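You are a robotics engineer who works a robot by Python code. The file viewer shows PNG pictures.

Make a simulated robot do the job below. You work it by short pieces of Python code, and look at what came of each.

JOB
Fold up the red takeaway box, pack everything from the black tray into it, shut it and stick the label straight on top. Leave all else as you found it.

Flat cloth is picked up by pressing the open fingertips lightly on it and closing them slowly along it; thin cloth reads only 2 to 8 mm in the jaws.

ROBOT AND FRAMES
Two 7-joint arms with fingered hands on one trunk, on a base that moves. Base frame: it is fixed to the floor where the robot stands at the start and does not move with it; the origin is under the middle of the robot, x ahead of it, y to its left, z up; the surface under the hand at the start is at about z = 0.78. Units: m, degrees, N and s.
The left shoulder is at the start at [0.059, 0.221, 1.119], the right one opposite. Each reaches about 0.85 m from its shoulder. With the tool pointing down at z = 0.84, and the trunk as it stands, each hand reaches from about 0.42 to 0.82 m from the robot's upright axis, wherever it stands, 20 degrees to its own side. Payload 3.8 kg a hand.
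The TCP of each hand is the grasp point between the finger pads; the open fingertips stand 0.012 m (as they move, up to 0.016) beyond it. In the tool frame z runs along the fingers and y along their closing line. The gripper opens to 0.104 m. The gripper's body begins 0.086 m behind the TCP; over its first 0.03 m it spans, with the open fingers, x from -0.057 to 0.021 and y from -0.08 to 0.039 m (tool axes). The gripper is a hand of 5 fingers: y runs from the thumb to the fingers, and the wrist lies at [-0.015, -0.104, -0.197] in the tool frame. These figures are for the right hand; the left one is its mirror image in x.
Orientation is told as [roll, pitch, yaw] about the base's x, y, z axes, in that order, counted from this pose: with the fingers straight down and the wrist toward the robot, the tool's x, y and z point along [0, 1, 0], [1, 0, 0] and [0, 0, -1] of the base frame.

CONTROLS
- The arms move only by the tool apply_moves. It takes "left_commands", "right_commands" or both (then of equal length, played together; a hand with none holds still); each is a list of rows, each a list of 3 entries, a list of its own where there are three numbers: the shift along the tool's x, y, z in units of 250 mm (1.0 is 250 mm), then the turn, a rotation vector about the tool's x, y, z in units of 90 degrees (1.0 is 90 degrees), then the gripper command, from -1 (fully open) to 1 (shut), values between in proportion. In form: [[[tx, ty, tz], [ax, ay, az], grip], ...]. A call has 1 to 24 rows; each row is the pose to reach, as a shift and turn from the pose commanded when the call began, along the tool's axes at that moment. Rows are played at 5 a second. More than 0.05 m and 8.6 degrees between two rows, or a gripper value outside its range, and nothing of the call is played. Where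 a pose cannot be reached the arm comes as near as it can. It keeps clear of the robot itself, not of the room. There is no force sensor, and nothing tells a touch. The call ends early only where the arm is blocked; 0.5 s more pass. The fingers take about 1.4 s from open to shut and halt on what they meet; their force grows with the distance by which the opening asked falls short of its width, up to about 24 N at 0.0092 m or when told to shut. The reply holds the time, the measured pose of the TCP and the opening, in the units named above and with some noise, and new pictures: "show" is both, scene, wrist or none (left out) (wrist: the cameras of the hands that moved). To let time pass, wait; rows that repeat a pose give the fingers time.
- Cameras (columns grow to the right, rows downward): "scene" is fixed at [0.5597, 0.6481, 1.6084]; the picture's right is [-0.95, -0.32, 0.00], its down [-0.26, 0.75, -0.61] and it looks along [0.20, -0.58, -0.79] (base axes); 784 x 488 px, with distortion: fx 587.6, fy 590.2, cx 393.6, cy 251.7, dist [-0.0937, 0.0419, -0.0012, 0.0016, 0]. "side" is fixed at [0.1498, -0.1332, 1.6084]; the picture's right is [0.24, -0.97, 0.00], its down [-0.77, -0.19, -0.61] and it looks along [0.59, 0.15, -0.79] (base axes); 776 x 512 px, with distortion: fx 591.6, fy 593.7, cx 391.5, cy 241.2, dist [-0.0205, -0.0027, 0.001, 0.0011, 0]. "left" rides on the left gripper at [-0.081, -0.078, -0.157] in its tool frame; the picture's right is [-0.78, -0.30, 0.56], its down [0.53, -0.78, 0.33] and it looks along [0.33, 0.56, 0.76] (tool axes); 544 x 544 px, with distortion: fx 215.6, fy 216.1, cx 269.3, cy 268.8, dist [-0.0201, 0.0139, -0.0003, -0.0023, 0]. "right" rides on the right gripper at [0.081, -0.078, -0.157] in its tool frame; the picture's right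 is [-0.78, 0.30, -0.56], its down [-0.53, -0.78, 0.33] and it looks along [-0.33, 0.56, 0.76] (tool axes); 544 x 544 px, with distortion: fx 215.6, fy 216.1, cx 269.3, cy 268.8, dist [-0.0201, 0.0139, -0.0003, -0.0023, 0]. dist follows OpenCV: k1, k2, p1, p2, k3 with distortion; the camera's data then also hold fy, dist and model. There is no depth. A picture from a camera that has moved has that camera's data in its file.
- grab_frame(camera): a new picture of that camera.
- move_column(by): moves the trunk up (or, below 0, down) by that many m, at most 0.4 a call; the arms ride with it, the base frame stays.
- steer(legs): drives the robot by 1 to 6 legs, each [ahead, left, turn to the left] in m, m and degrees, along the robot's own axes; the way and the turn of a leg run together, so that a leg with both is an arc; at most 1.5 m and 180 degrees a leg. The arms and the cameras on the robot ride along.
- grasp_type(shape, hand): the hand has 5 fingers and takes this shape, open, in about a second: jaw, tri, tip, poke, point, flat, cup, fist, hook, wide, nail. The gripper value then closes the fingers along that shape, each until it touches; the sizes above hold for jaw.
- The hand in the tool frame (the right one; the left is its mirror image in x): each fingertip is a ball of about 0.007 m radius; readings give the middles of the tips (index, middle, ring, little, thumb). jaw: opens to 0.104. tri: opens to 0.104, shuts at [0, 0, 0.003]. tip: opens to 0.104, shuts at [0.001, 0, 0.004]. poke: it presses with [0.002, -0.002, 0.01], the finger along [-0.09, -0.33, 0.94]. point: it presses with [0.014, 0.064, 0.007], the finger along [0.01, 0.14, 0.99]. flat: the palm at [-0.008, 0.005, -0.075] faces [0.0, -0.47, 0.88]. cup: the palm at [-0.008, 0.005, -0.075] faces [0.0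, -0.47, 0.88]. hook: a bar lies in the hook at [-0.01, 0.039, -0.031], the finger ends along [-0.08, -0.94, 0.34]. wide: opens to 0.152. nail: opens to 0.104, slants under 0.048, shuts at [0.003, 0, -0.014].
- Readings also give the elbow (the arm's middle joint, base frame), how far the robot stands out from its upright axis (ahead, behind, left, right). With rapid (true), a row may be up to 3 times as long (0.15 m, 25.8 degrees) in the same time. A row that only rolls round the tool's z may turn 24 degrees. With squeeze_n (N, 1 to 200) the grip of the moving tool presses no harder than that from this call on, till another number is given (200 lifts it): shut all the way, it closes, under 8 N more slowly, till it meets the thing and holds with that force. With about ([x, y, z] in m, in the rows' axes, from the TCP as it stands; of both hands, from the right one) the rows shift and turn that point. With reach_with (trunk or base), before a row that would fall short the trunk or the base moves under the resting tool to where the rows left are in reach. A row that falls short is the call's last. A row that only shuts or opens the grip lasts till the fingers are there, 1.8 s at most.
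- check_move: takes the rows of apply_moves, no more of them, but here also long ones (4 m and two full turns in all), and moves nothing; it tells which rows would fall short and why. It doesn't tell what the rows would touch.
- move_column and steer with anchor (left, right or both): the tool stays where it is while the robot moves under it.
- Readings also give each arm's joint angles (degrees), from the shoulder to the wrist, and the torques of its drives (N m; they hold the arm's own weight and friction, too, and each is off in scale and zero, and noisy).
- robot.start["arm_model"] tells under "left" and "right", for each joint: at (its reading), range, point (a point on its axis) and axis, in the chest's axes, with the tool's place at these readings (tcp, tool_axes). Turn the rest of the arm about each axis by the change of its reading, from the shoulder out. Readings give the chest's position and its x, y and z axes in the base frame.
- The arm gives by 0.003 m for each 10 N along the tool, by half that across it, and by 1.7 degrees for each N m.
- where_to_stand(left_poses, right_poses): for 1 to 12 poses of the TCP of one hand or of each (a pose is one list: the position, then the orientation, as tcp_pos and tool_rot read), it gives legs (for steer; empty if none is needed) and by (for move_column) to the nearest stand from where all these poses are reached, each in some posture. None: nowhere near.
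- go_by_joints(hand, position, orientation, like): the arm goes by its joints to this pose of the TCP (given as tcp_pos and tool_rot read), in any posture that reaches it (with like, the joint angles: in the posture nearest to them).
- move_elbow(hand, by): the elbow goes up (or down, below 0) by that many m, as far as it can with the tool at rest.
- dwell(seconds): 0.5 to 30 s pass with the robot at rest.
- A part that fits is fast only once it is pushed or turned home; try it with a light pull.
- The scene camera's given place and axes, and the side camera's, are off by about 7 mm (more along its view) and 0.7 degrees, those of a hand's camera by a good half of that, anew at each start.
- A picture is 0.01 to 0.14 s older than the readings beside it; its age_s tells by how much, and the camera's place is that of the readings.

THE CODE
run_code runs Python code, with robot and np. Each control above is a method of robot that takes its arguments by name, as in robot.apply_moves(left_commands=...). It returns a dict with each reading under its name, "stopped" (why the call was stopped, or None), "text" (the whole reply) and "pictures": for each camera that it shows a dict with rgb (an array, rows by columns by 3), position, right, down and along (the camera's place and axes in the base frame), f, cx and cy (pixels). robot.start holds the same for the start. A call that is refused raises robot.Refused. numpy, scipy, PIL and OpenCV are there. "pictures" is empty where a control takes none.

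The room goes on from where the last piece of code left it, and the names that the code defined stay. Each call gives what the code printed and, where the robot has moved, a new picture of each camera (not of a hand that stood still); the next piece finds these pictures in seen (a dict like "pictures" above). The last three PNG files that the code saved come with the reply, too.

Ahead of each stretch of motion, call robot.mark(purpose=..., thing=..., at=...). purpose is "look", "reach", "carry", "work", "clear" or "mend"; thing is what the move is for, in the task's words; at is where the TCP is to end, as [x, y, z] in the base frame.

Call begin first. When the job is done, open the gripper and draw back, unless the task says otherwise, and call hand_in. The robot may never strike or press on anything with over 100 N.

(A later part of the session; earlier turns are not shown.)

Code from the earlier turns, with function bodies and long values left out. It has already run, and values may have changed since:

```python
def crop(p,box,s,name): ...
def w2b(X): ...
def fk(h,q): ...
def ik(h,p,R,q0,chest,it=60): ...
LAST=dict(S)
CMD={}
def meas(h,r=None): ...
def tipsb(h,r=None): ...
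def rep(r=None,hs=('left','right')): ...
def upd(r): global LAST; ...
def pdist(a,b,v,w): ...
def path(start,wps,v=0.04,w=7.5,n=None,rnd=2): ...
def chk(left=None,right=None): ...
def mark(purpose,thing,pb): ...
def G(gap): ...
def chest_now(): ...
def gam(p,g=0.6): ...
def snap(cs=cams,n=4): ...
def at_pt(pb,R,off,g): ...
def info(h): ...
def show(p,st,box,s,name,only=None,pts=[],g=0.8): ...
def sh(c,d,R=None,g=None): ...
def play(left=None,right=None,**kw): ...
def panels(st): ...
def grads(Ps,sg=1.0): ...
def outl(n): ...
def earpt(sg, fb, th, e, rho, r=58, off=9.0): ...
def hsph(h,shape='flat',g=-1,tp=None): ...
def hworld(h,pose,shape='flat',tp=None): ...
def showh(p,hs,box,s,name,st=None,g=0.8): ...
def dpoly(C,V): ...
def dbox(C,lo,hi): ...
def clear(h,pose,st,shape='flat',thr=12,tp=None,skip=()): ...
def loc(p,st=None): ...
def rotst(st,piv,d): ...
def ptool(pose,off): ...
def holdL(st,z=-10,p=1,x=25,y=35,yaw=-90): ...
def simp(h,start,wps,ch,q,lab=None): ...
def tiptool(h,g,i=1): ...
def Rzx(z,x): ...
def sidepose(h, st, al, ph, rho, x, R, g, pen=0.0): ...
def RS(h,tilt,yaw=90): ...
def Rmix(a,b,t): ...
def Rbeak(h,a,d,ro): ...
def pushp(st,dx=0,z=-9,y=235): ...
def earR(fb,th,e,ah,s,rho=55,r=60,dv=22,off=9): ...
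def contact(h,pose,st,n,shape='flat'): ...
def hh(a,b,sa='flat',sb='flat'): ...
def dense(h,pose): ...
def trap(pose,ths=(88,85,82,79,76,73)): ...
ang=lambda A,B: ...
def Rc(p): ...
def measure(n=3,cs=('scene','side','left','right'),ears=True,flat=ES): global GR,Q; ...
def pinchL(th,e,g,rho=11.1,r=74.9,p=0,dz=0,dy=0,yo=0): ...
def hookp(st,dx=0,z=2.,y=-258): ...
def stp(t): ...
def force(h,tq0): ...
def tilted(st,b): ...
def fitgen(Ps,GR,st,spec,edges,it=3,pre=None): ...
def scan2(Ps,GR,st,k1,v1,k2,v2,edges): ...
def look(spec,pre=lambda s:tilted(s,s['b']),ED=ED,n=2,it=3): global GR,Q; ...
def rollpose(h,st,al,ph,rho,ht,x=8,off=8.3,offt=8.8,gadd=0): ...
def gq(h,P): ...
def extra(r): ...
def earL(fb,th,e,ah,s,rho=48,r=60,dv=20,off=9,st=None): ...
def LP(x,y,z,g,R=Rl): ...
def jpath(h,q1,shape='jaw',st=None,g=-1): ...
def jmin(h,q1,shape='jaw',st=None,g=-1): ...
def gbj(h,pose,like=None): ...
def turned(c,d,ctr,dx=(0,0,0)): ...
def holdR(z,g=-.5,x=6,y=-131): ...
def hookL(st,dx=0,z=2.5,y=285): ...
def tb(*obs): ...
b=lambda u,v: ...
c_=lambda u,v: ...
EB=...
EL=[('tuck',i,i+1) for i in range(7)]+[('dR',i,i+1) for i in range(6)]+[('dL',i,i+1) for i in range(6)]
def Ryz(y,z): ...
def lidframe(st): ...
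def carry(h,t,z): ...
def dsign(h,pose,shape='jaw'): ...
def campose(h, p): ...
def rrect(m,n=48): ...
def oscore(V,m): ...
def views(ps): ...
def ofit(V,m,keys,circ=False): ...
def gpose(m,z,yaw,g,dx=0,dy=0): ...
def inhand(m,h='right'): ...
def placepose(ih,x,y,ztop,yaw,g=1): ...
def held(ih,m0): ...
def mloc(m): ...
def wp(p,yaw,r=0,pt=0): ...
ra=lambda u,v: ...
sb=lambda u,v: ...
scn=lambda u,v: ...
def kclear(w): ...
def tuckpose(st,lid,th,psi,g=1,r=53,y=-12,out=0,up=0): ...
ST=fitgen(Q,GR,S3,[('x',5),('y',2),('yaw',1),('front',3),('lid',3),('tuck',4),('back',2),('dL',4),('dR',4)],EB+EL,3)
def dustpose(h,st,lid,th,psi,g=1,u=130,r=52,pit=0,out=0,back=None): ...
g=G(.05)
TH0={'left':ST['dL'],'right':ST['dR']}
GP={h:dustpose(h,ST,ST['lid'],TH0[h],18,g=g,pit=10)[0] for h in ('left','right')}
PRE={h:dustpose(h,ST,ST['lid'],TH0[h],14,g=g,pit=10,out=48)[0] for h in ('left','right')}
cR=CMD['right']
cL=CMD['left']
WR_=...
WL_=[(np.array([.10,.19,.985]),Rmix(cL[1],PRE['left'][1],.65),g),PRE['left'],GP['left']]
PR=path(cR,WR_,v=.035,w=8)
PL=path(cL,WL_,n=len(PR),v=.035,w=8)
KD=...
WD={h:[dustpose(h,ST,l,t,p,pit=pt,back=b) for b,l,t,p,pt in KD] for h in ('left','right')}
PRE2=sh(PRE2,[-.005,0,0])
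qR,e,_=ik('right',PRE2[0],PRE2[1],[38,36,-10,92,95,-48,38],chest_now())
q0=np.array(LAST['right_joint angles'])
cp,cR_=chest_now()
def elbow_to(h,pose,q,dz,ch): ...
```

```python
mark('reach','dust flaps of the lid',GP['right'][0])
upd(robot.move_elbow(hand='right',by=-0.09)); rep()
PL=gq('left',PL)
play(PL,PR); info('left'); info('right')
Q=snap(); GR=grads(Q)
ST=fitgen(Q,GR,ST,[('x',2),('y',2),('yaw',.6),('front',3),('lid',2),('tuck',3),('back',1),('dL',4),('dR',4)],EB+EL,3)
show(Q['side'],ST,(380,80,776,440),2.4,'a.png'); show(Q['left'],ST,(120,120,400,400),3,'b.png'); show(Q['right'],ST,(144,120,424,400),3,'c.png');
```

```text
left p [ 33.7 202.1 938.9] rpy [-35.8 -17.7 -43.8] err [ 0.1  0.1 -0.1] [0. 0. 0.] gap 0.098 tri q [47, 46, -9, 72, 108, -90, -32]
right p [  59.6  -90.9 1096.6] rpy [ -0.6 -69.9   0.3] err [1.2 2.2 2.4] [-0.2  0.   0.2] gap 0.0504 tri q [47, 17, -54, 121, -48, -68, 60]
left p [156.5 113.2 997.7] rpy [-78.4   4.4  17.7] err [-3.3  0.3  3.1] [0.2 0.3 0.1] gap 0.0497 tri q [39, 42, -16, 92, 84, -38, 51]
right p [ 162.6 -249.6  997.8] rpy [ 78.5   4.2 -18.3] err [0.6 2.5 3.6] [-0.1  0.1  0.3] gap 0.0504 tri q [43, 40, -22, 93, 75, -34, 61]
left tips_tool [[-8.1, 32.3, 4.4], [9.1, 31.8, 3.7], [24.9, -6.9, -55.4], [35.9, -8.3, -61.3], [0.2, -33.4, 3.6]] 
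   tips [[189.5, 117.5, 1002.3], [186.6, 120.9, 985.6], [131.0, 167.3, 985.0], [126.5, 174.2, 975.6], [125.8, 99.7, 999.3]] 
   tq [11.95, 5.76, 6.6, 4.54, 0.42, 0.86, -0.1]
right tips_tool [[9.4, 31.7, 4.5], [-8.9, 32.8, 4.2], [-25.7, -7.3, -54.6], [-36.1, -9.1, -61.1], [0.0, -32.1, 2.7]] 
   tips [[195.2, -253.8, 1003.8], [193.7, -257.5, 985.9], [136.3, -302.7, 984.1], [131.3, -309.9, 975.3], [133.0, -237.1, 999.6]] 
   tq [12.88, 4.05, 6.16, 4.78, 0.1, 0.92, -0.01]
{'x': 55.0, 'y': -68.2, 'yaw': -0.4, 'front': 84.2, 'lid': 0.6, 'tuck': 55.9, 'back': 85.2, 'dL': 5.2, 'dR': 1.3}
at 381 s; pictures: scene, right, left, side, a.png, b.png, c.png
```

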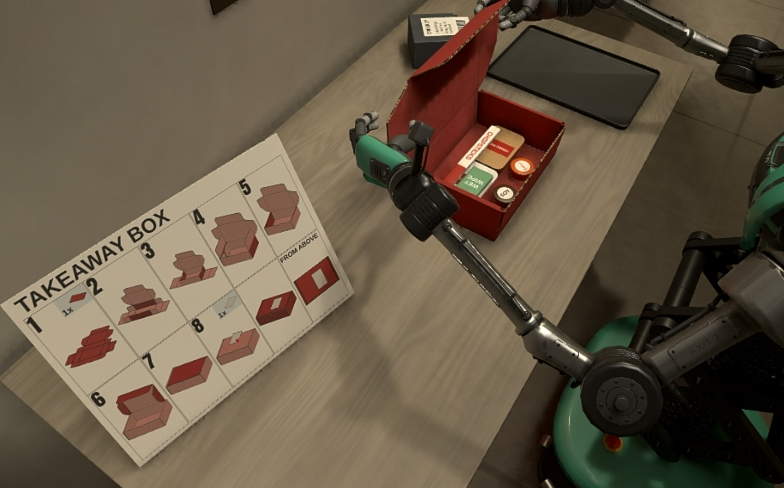

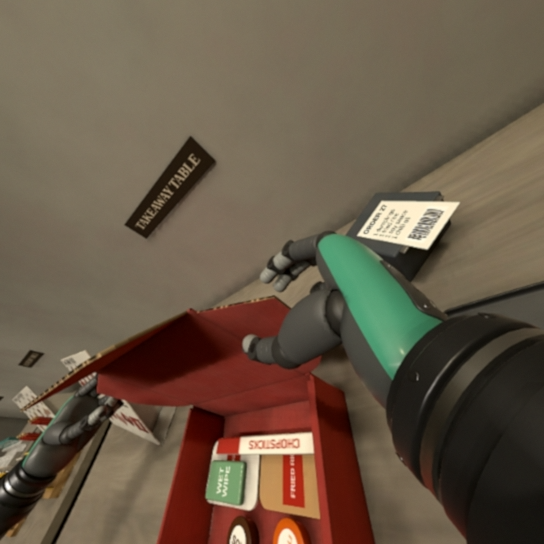

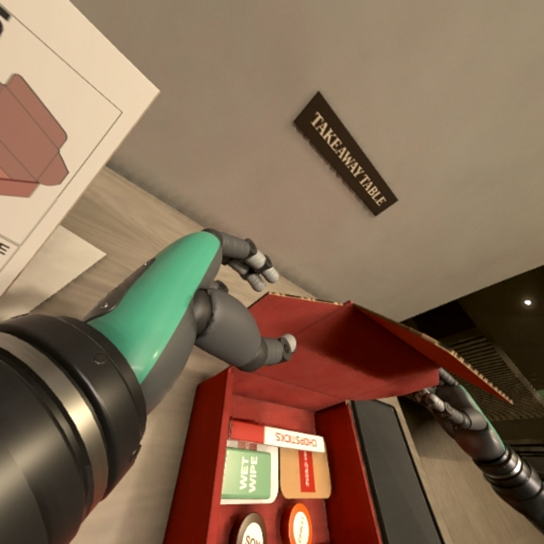

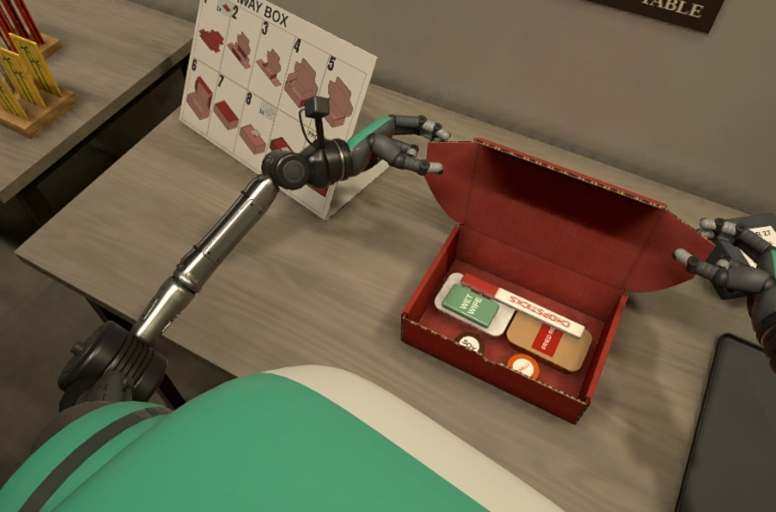

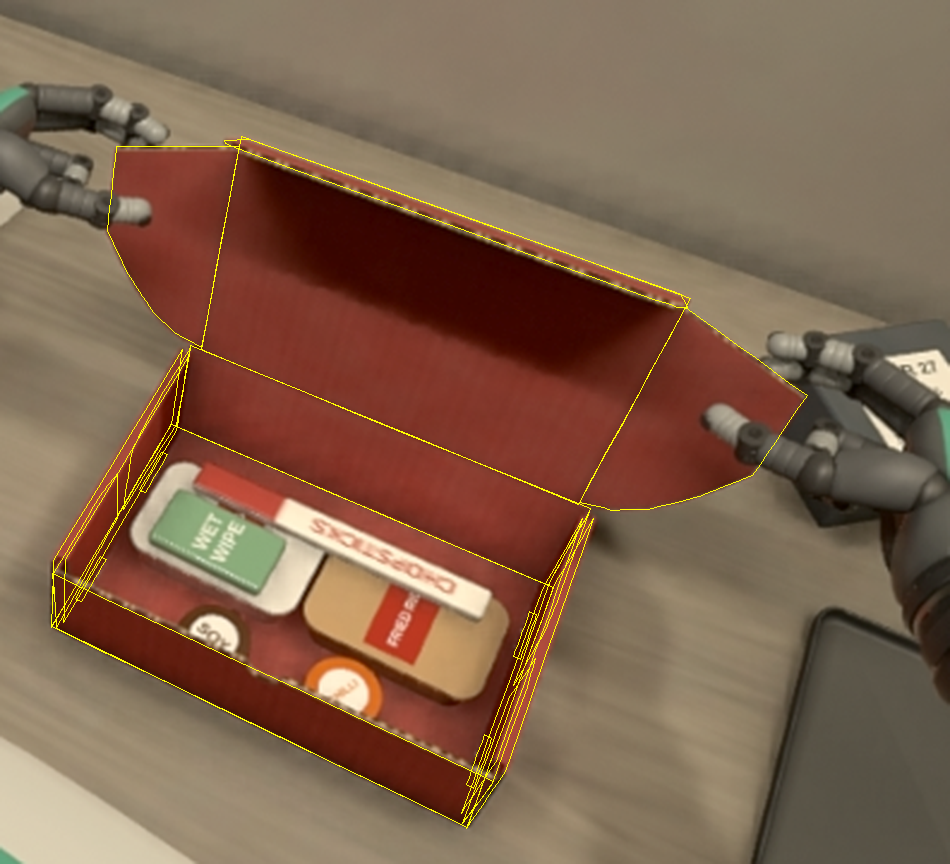

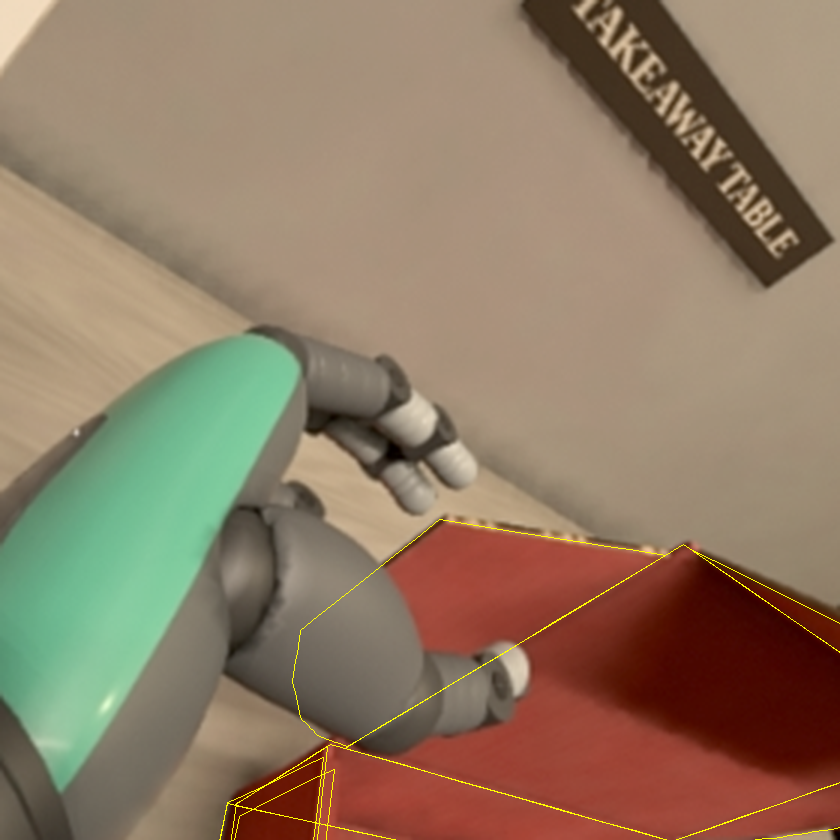

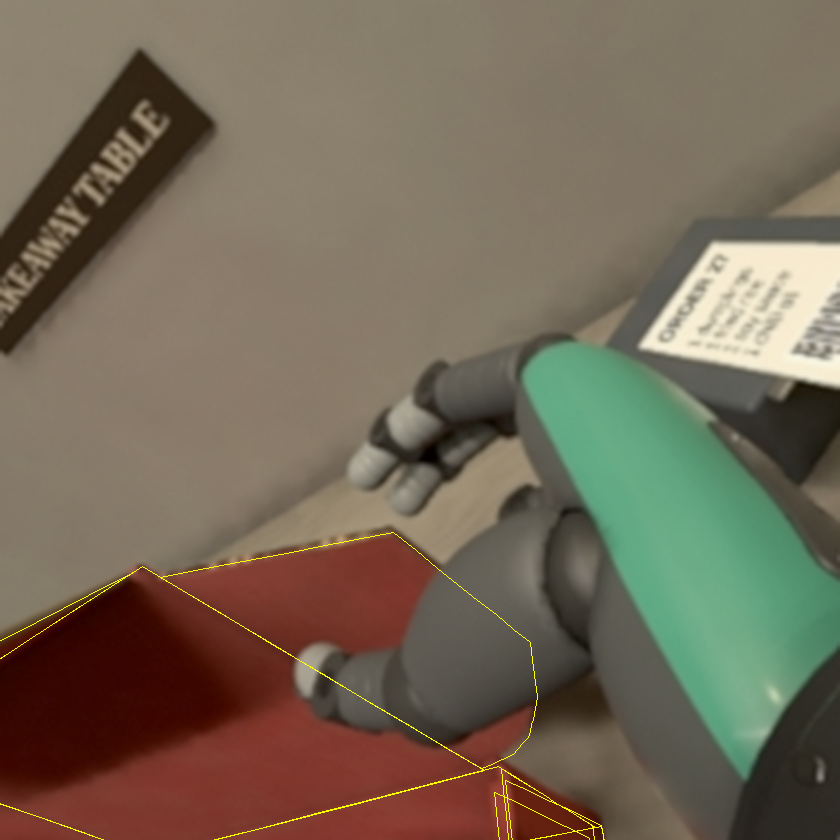

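```python
LB1=Q
play([sh(CMD['left'],[.002,0,-.002]),sh(CMD['left'],[.002,0,-.002],g=1)],[sh(CMD['right'],[0,0,-.002]),sh(CMD['right'],[0,0,-.002],g=1)])
upd(robot.dwell(seconds=.5)); rep(); info('left'); info('right')
Q=snap(); GR=grads(Q)
ST=fitgen(Q,GR,ST,[('x',2),('y',2),('yaw',.6),('lid',2),('tuck',3),('back',1),('dL',6),('dR',6)],EB+EL,3)
def pinchloc(h,st):
    sg=1 if h=='left' else -1; o,eu,ey,en=lidframe(st); t=tipsb(h); pp=((t[0]+t[1])/2+t[4])/2; d=(pp-o)*1000
    a=sg*(d@ey)-127; b=d@en; p,R=meas(h)
    return dict(u=d@eu,r=np.hypot(a,b),th=np.degrees(np.arctan2(b,a)),off=R.T@(pp-p))
for h in ('left','right'): print(h,{k:np.round(v,4) for k,v in pinchloc(h,ST).items()})
```

```text
left p [159.  112.3 995.8] rpy [-78.4   4.   17.6] err [-2.9 -0.7  3.2] [ 0.3 -0.1  0. ] gap 0.002 tri q [39, 42, -16, 91, 84, -38, 50]
right p [ 162.3 -248.8  995.9] rpy [ 78.4   3.9 -18.2] err [0.3 3.3 3.7] [-0.3 -0.1  0.4] gap 0.0 tri q [42, 40, -23, 93, 75, -34, 60]
left p [158.7 112.2 995.8] rpy [-78.5   3.9  17.6] err [-3.2 -0.7  3.2] [ 0.2 -0.2  0. ] gap 0.002 tri q [39, 42, -16, 91, 85, -38, 50]
right p [ 162.3 -248.8  995.9] rpy [ 78.5   3.9 -18.2] err [0.3 3.3 3.7] [-0.2 -0.2  0.4] gap 0.0 tri q [42, 40, -23, 93, 75, -34, 60]
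left tips_tool [[-7.3, 6.3, 3.6], [13.3, 7.5, 3.7], [24.1, -6.0, -63.2], [36.4, -7.0, -69.0], [1.5, -4.8, 1.7]] 
   tips [[166.6, 109.5, 1001.8], [165.2, 113.3, 981.6], [132.1, 173.8, 985.2], [127.9, 181.0, 974.4], [154.4, 109.4, 994.3]] 
   tq [10.68, 6.04, 5.64, 2.97, 0.02, 0.46, -0.1]
right tips_tool [[6.2, 7.1, 3.3], [-10.0, 7.0, 4.0], [-23.8, -4.5, -65.0], [-37.2, -5.1, -69.9], [-1.4, -6.0, 2.9]] 
   tips [[170.7, -246.9, 1000.8], [168.8, -248.9, 984.9], [136.0, -312.2, 985.9], [132.3, -318.8, 973.8], [157.3, -244.5, 994.4]] 
   tq [11.42, 5.33, 6.55, 2.76, -0.28, 0.78, -0.06]
{'x': 55.5, 'y': -68.1, 'yaw': -0.6, 'lid': -2.0, 'tuck': 55.4, 'back': 85.3, 'dL': 9.9, 'dR': 1.0}
left {'u': np.float64(128.4684), 'r': np.float64(53.5308), 'th': np.float64(10.9268), 'off': array([0.0023, 0.0011, 0.0027])}
right {'u': np.float64(129.9099), 'r': np.float64(50.0417), 'th': np.float64(3.5009), 'off': array([-0.0016,  0.0005,  0.0033])}
at 385 s; pictures: scene, right, left, side
```

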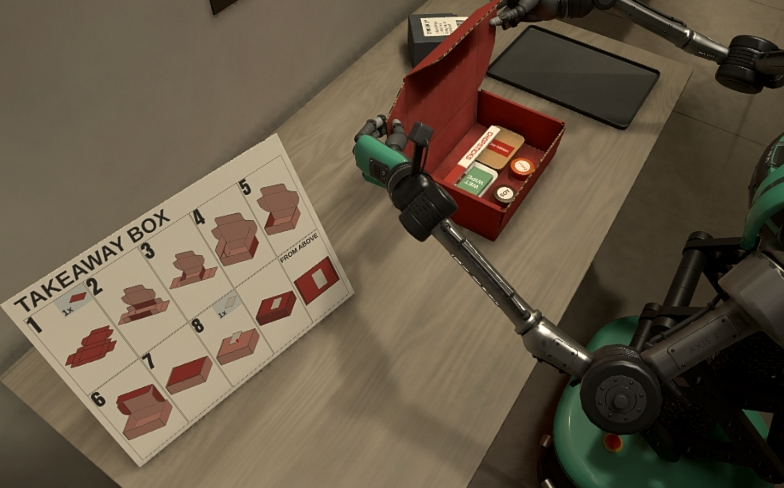

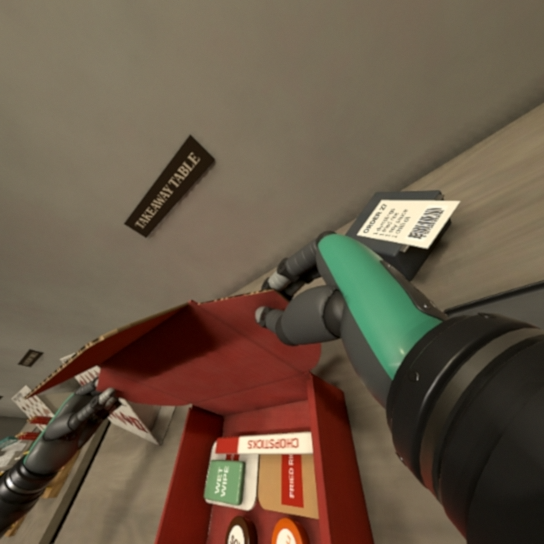

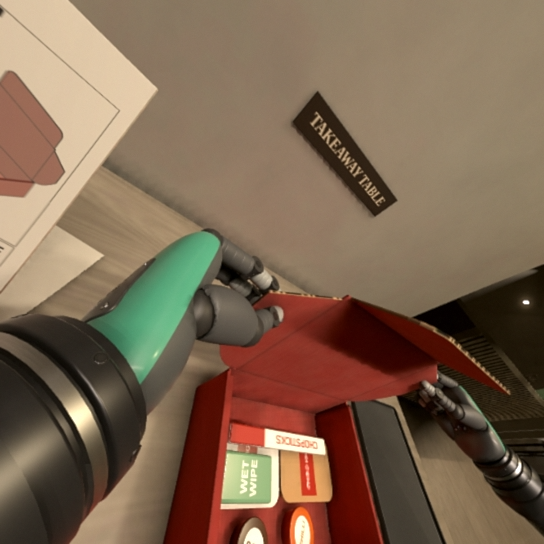

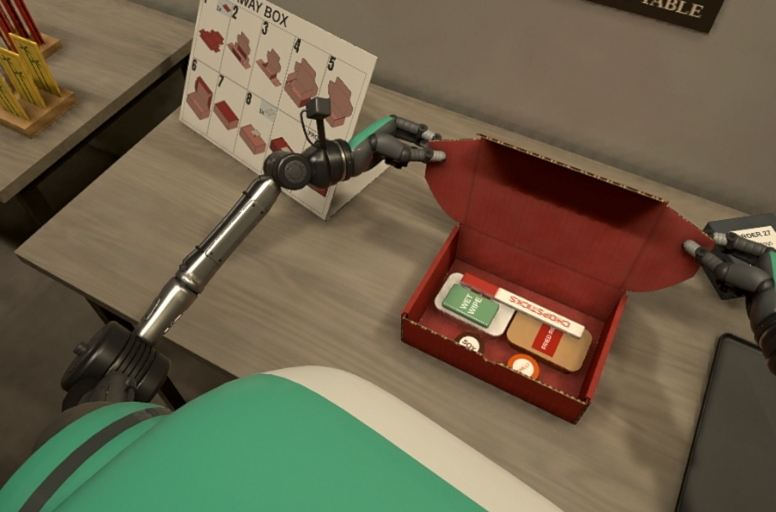

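```python
PL_={h:pinchloc(h,ST) for h in ('left','right')}
def dp2(h,back,lid,th,psi,pit,g=1,du=1.,dr=0,out=0,st=None):
    st=st or ST; k=PL_[h]; sg=1 if h=='left' else -1; s=dict(st,lid=lid,dL=th,dR=th,back=back)
    o,eu,ey,en=lidframe(s); t=np.radians(th); p=np.radians(psi); q=np.radians(pit)
    P=o+(eu*(k['u']+du)+sg*ey*127+(k['r']+dr)*(sg*ey*np.cos(t)+en*np.sin(t)))/1000
    z=-(sg*ey*np.cos(p)+en*np.sin(p)); y=-en*np.cos(p)+sg*ey*np.sin(p); z=z*np.cos(q)-eu*np.sin(q)
    return at_pt(P-z*out/1000,Ryz(y,z),k['off'],g),s
KD1=[(85.2,-1,12,32,10),(85.2,0,22,43,10),(85.3,0.5,36,52,10.5),(85.5,1,54,60,11)]
PP={h:path(CMD[h],[dp2(h,*k,dr=-.5)[0] for k in KD1],n=8,v=.012,w=6,rnd=1) for h in ('left','right')}
print([max(pdist(a,b,.05,8.6) for a,b in zip([CMD[h]]+PP[h][:-1],PP[h])) for h in PP])
mark('work','fold the dust flaps in',dp2('right',86,1,96,70,15)[0][0])
play(PP['left'],PP['right'])
Q=snap(); GR=grads(Q); S3=dict(ST,lid=1,dL=50,dR=50)
scan2(Q,GR,S3,'lid',np.arange(-4,16,1.),'dL',np.arange(10,70,2.),EL); scan2(Q,GR,S3,'tuck',np.arange(52,60,1.),'dR',np.arange(10,70,2.),EL)
S3=fitgen(Q,GR,S3,[('x',4),('y',3),('yaw',1),('lid',2),('back',2),('dL',4),('dR',4)],EB+EL,3)
for h in ('left','right'): print(h,{k:np.round(v,4) for k,v in pinchloc(h,S3).items()})
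show(Q['side'],S3,(380,80,776,440),2.4,'a.png'); show(Q['left'],S3,(120,160,520,544),2.3,'b.png');
```

```text
[np.float64(0.6224840840754521), np.float64(0.6205806971167629)]
left p [ 113.6   91.8 1000.7] rpy [-75.8   1.9  59.9] err [-3.9  2.1  1.7] [-0.   0.2  0.5] gap 0.0 tri q [22, 17, -13, 122, -14, -60, 113]
right p [ 117.2 -227.1 1000.1] rpy [ 75.9   1.3 -60.9] err [ 0.5 -1.3  0.3] [-0.4 -0.2 -0.2] gap 0.0011 tri q [26, 13, -21, 120, -23, -63, 117]
lid 1.0 dL 52.0 contrast 1.8
tuck 54.0 dR 50.0 contrast 1.18
{'x': 53.6, 'y': -68.8, 'yaw': -0.3, 'lid': 0.5, 'back': 85.3, 'dL': 50.3, 'dR': 50.7}
left {'u': np.float64(133.4909), 'r': np.float64(56.2081), 'th': np.float64(53.7342), 'off': array([-0.0008,  0.001 ,  0.003 ])}
right {'u': np.float64(130.7225), 'r': np.float64(51.3021), 'th': np.float64(52.2829), 'off': array([-0.002 ,  0.0016,  0.0024])}
at 387 s; pictures: scene, right, left, side, a.png, b.png
```

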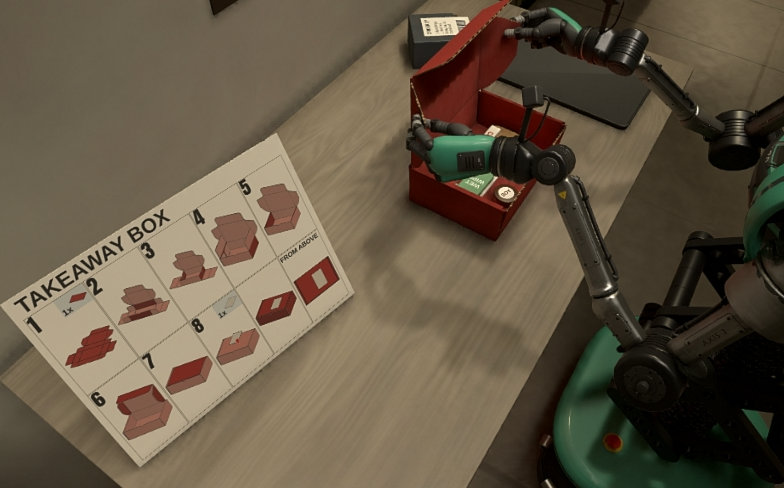

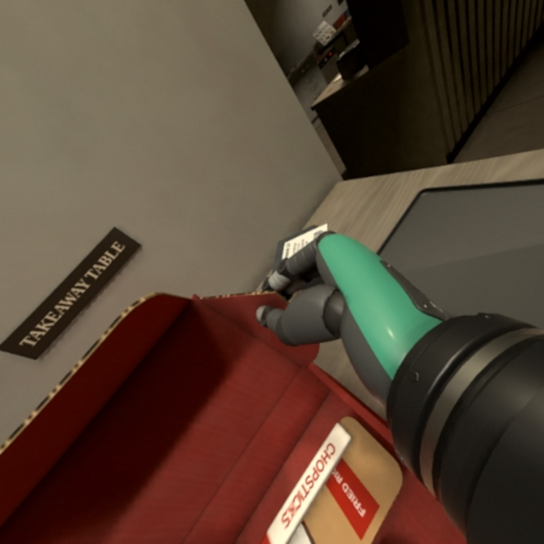

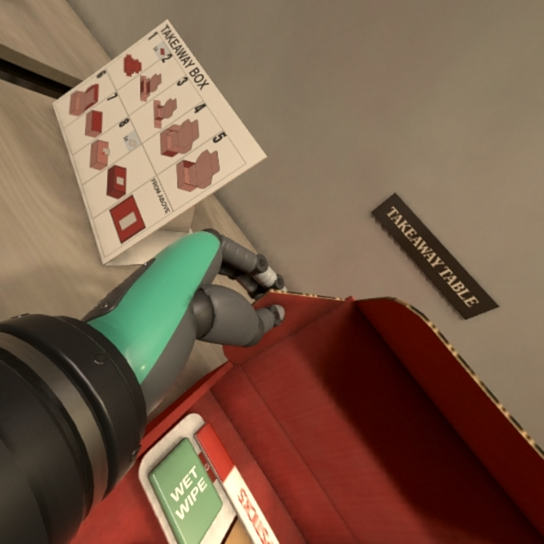

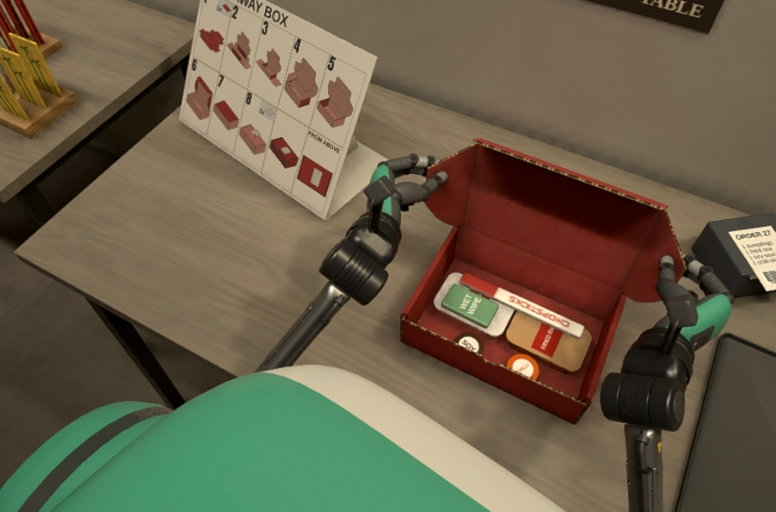

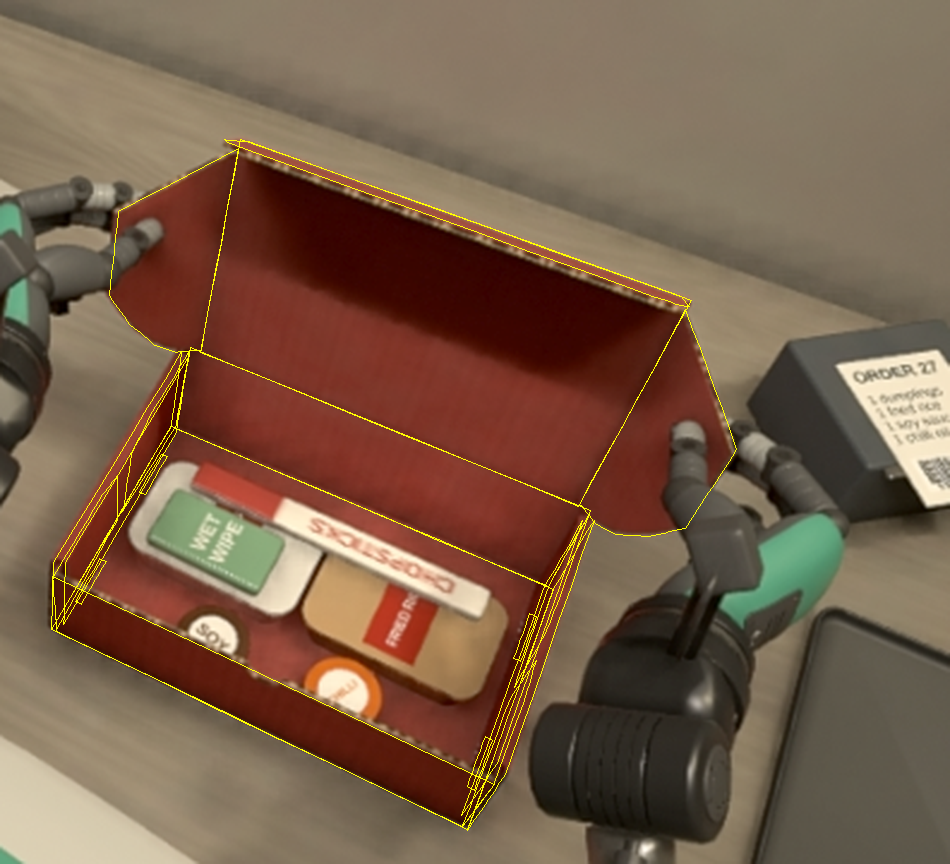

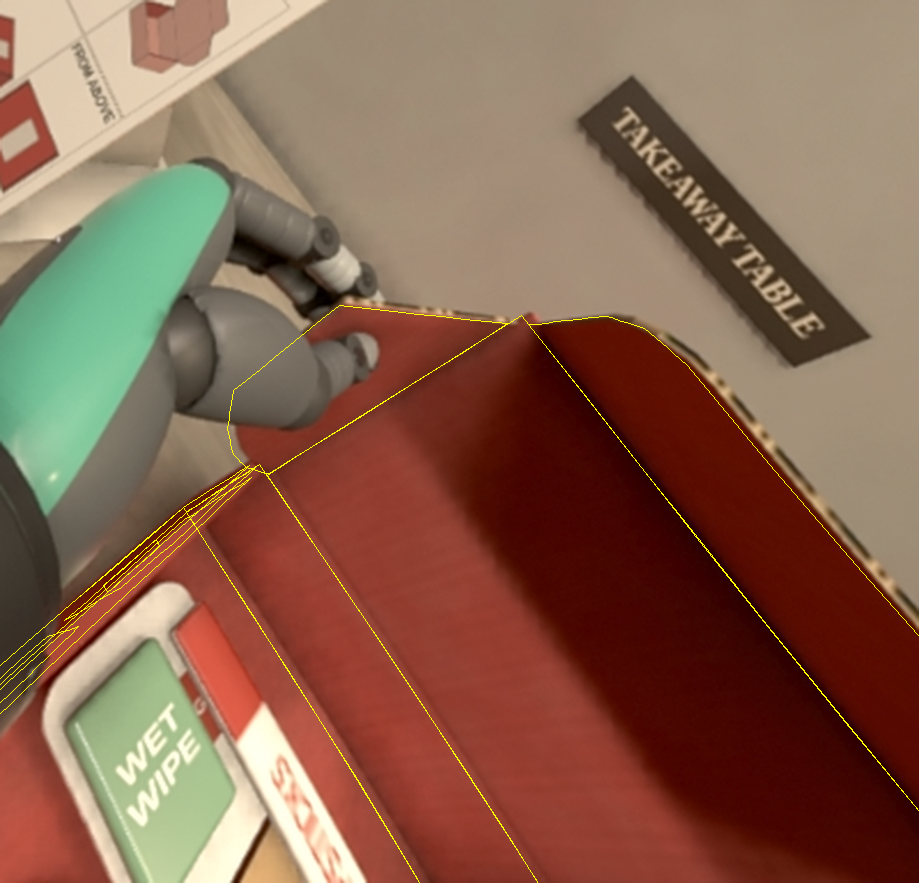

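```python
ST.update(x=54.5,y=-68.4,yaw=-.45)
PL_['left'].update(u=130,r=54.5,off=np.array([0,.001,.003])); PL_['right'].update(u=129,r=50.7,off=np.array([-.002,.001,.003]))
KD2=[(85.7,1,70,65,12.5),(86,1,85,68,14),(86.5,2,99,71,16)]
PP={h:path(CMD[h],[dp2(h,*k)[0] for k in KD2],n=6,v=.012,w=6,rnd=1) for h in ('left','right')}
play(PP['left'],PP['right'])
Q=snap(); GR=grads(Q); S3=dict(ST,lid=2,dL=92,dR=92,back=86)
scan2(Q,GR,S3,'lid',np.arange(-4,16,1.),'dL',np.arange(70,110,2.),EL); scan2(Q,GR,S3,'tuck',np.arange(52,60,1.),'dR',np.arange(70,110,2.),EL)
S3=fitgen(Q,GR,S3,[('x',3),('y',3),('yaw',1),('lid',2),('back',2),('dL',4),('dR',4)],EB+EL,3)
for h in ('left','right'): print(h,{k:np.round(v,4) for k,v in pinchloc(h,S3).items()})
show(Q['side'],S3,(380,80,776,440),2.4,'a.png'); show(Q['left'],S3,(150,200,400,450),3.6,'b.png'); show(Q['right'],S3,(144,200,394,450),3.6,'c.png');
```

```text
left p [ 96.7  56.8 998.2] rpy [-72.6   0.5  72.2] err [-1.4  7.1  0.6] [-0.  -0.   1.6] gap 0.0001 tri q [27, 12, -27, 122, -35, -78, 122]
right p [ 102.6 -194.1 1001.6] rpy [ 72.6  -0.1 -72.8] err [ 2.  -6.5  3.2] [-0.6 -0.2 -1.3] gap 0.0 tri q [35, 11, -36, 116, -38, -84, 129]
lid 0.0 dL 94.0 contrast 1.45
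tuck 56.0 dR 94.0 contrast 1.16
{'x': 53.1, 'y': -68.2, 'yaw': -0.6, 'lid': 0.0, 'back': 86.0, 'dL': 93.6, 'dR': 93.3}
left {'u': np.float64(132.885), 'r': np.float64(60.1631), 'th': np.float64(92.7193), 'off': array([-0.0039, -0.0002,  0.0031])}
right {'u': np.float64(131.3921), 'r': np.float64(52.2824), 'th': np.float64(92.2815), 'off': array([-0.0016,  0.0005,  0.0036])}
at 389 s; pictures: scene, right, left, side, a.png, b.png, c.png
```

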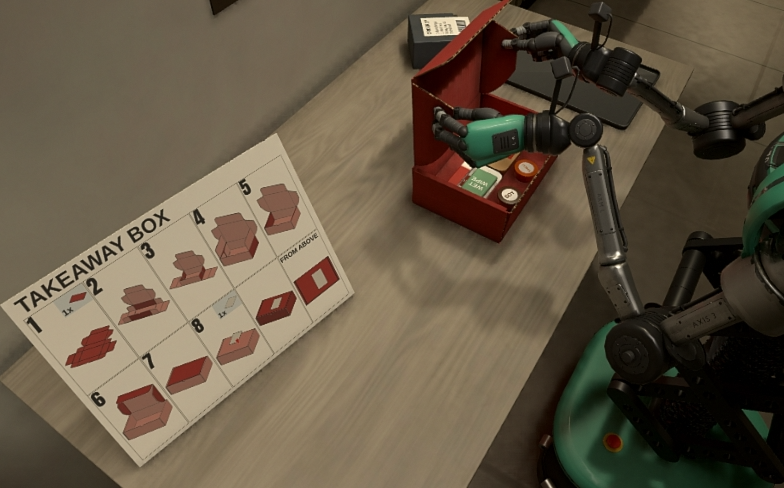

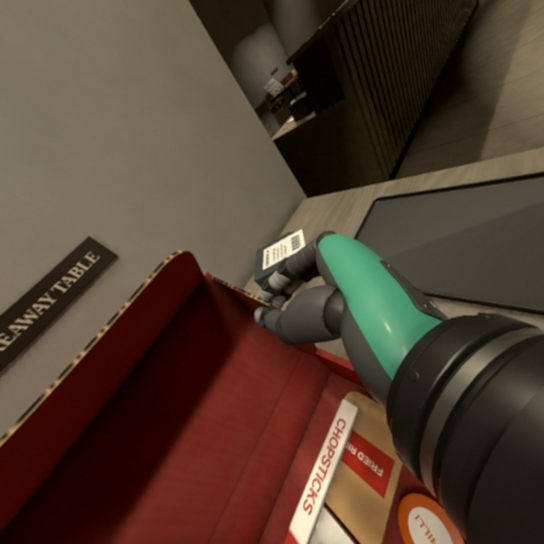

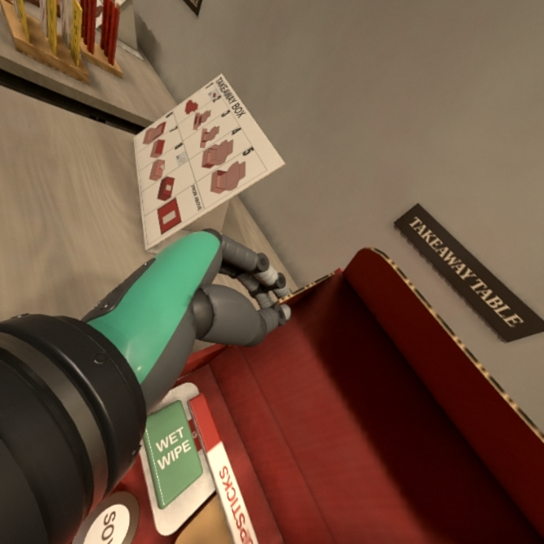

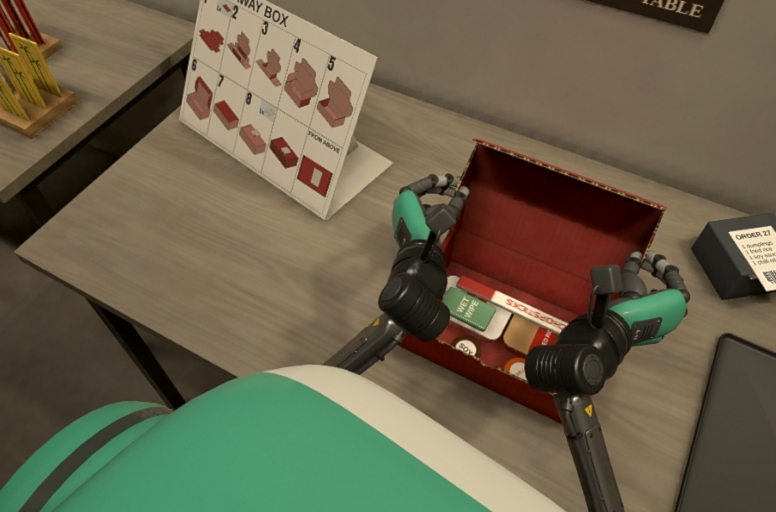

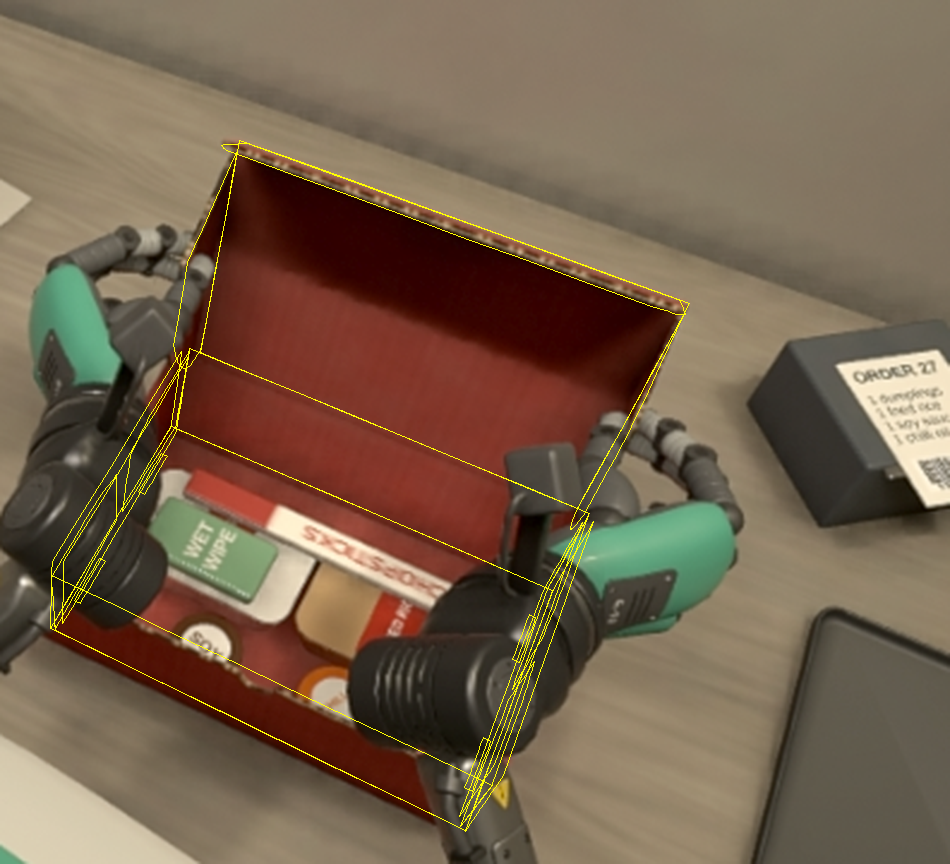

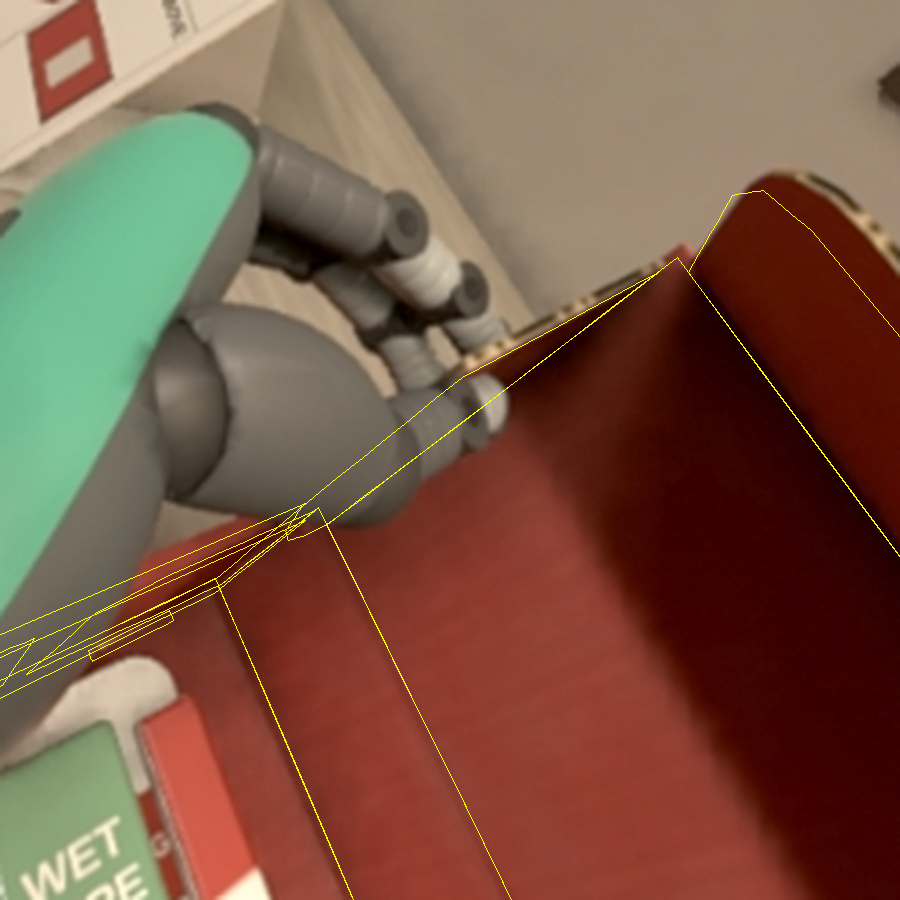

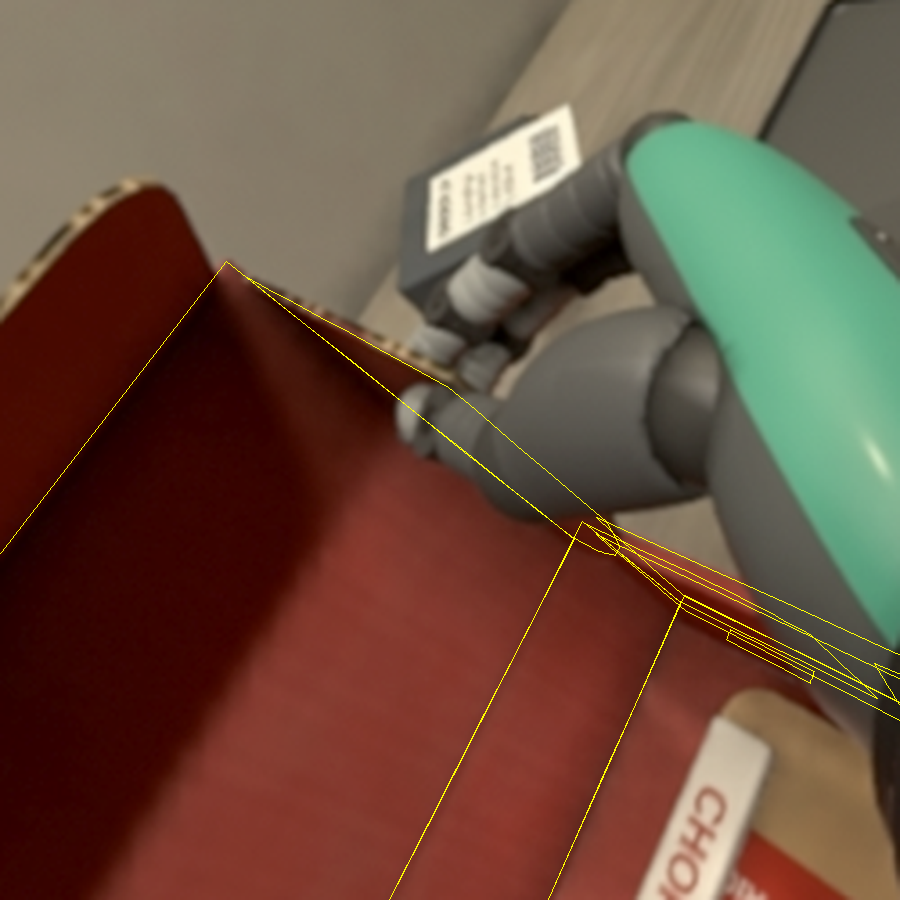

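```python
S3=dict(S3,front=85)
scan2(Q,GR,S3,'x',np.arange(38,58,1.),'back',np.arange(82,91,.5),EB+EL)
S3=fitgen(Q,GR,S3,[('x',3),('y',3),('yaw',1),('front',3),('lid',2),('back',2),('tuck',3),('dL',4),('dR',4)],EB+EL,3)
for h in ('left','right'): print(h,{k:np.round(v,4) for k,v in pinchloc(h,S3).items()})
show(Q['side'],S3,(380,80,776,440),2.4,'a.png'); show(Q['scene'],S3,(380,0,620,250),3.6,'b.png');
```

```text
x 47.0 back 85.0 contrast 1.25
{'x': 46.9, 'y': -67.5, 'yaw': -0.6, 'front': 84.3, 'lid': -0.2, 'back': 85.0, 'tuck': 56.0, 'dL': 94.8, 'dR': 93.0}
left {'u': np.float64(132.1784), 'r': np.float64(58.1374), 'th': np.float64(93.5139), 'off': array([-0.0039, -0.0002,  0.0031])}
right {'u': np.float64(130.8349), 'r': np.float64(50.2838), 'th': np.float64(91.5597), 'off': array([-0.0016,  0.0005,  0.0036])}
at 389 s; pictures: a.png, b.png
```

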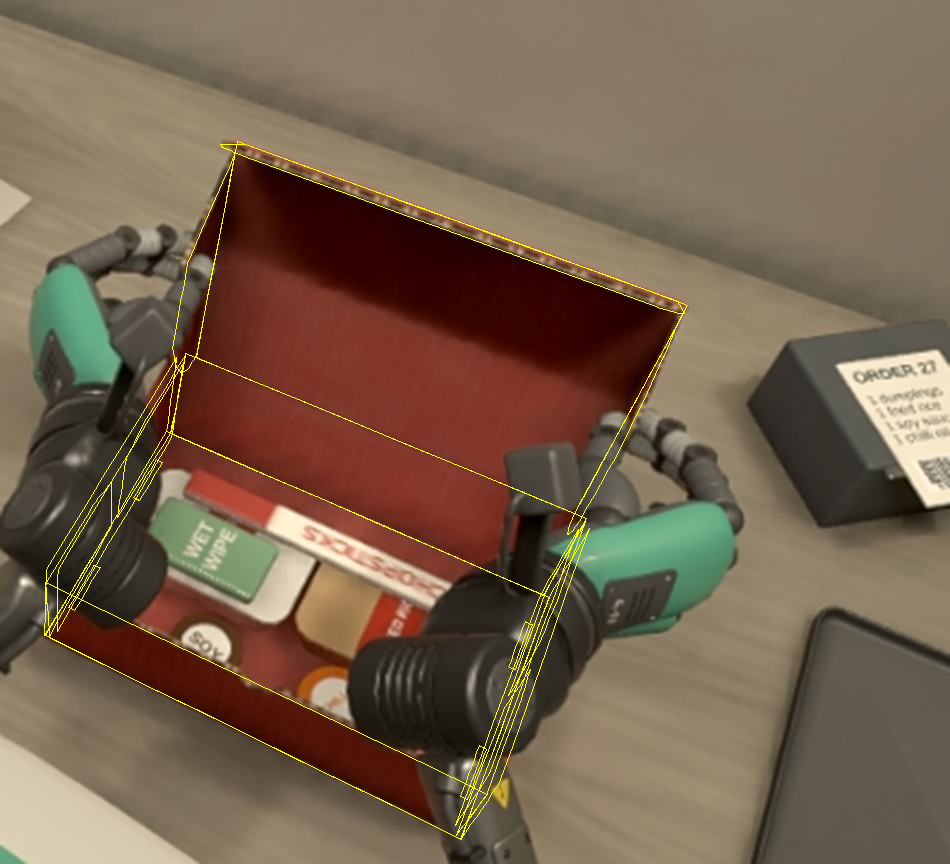

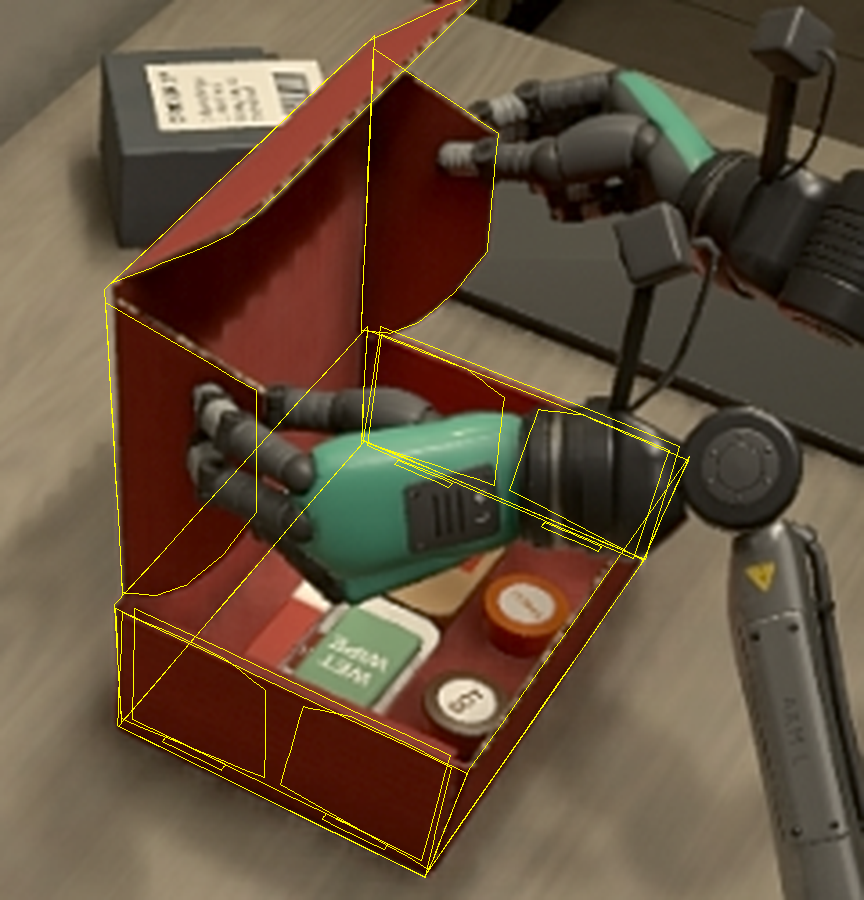

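```python
ST=dict(S3)
for h in PL_: PL_[h]=pinchloc(h,ST)
KD3=[(85.3,3,99.5,71,19,1,-4),(86.5,10,99.5,71,24,1,-4),(88,18,99,71,30,1,-4),(89,27,98.5,71,37,1,-3.5)]
PP={h:path(CMD[h],[dp2(h,*k)[0] for k in KD3],n=7,v=.012,w=6,rnd=1) for h in ('left','right')}
print([np.round((PP[h][0][0]-CMD[h][0])*1000,1) for h in PP],[max(pdist(a,b,.05,8.6) for a,b in zip([CMD[h]]+PP[h][:-1],PP[h])) for h in PP])
mark('work','swing the lid down',dp2('right',90,43,97,71,49)[0][0])
play(PP['left'],PP['right'])
Q=snap(); GR=grads(Q); S3=dict(ST,lid=27,back=88)
scan2(Q,GR,S3,'x',np.arange(30,56,1.),'yaw',np.arange(-3,2,.5),EB)
scan2(Q,GR,S3,'lid',np.arange(14,40,1.),'back',np.arange(83,92,1.),EL)
S3=fitgen(Q,GR,S3,[('x',2),('y',2),('yaw',1),('front',3),('lid',2),('back',2),('tuck',3),('dL',4),('dR',4)],EB+EL,3)
for h in ('left','right'): print(h,{k:np.round(v,4) for k,v in pinchloc(h,S3).items()})
show(Q['side'],S3,(380,120,740,440),2.6,'a.png'); crop(gam(Q['scene'],.7),(400,20,600,250),4,'b.png'); crop(gam(Q['left'],.7),(150,200,400,480),3.2,'c.png')
```

```text
[array([-10.1,   1.1,  -6.1]), array([-9.9,  0.6, -4.9])] [np.float64(0.28455732492226815), np.float64(0.2962110841508153)]
left p [ 26.3  55.6 958.7] rpy [-78.6  -8.5  73.8] err [-2.7  2.7  6.9] [ 0.  -0.9  1.5] gap 0.0015 tri q [11, 20, -34, 129, -56, -71, 136]
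right p [  33.8 -190.7  962. ] rpy [ 78.4  -8.5 -74.3] err [-0.5 -3.6  2.7] [-0.1 -0.7 -0.8] gap 0.0007 tri q [23, 19, -46, 123, -56, -82, 139]
x 44.0 yaw 0.0 contrast 1.13
lid 22.0 back 91.0 contrast 1.5
{'x': 42.8, 'y': -65.9, 'yaw': 0.4, 'front': 87.5, 'lid': 22.3, 'back': 91.0, 'tuck': 54.5, 'dL': 96.3, 'dR': 91.4}
left {'u': np.float64(127.2895), 'r': np.float64(56.8171), 'th': np.float64(95.6928), 'off': array([-0.0007,  0.0006,  0.0027])}
right {'u': np.float64(126.4254), 'r': np.float64(50.9068), 'th': np.float64(92.8867), 'off': array([-0.001 ,  0.0002,  0.0029])}
at 390 s; pictures: scene, right, left, side, a.png, b.png, c.png
```

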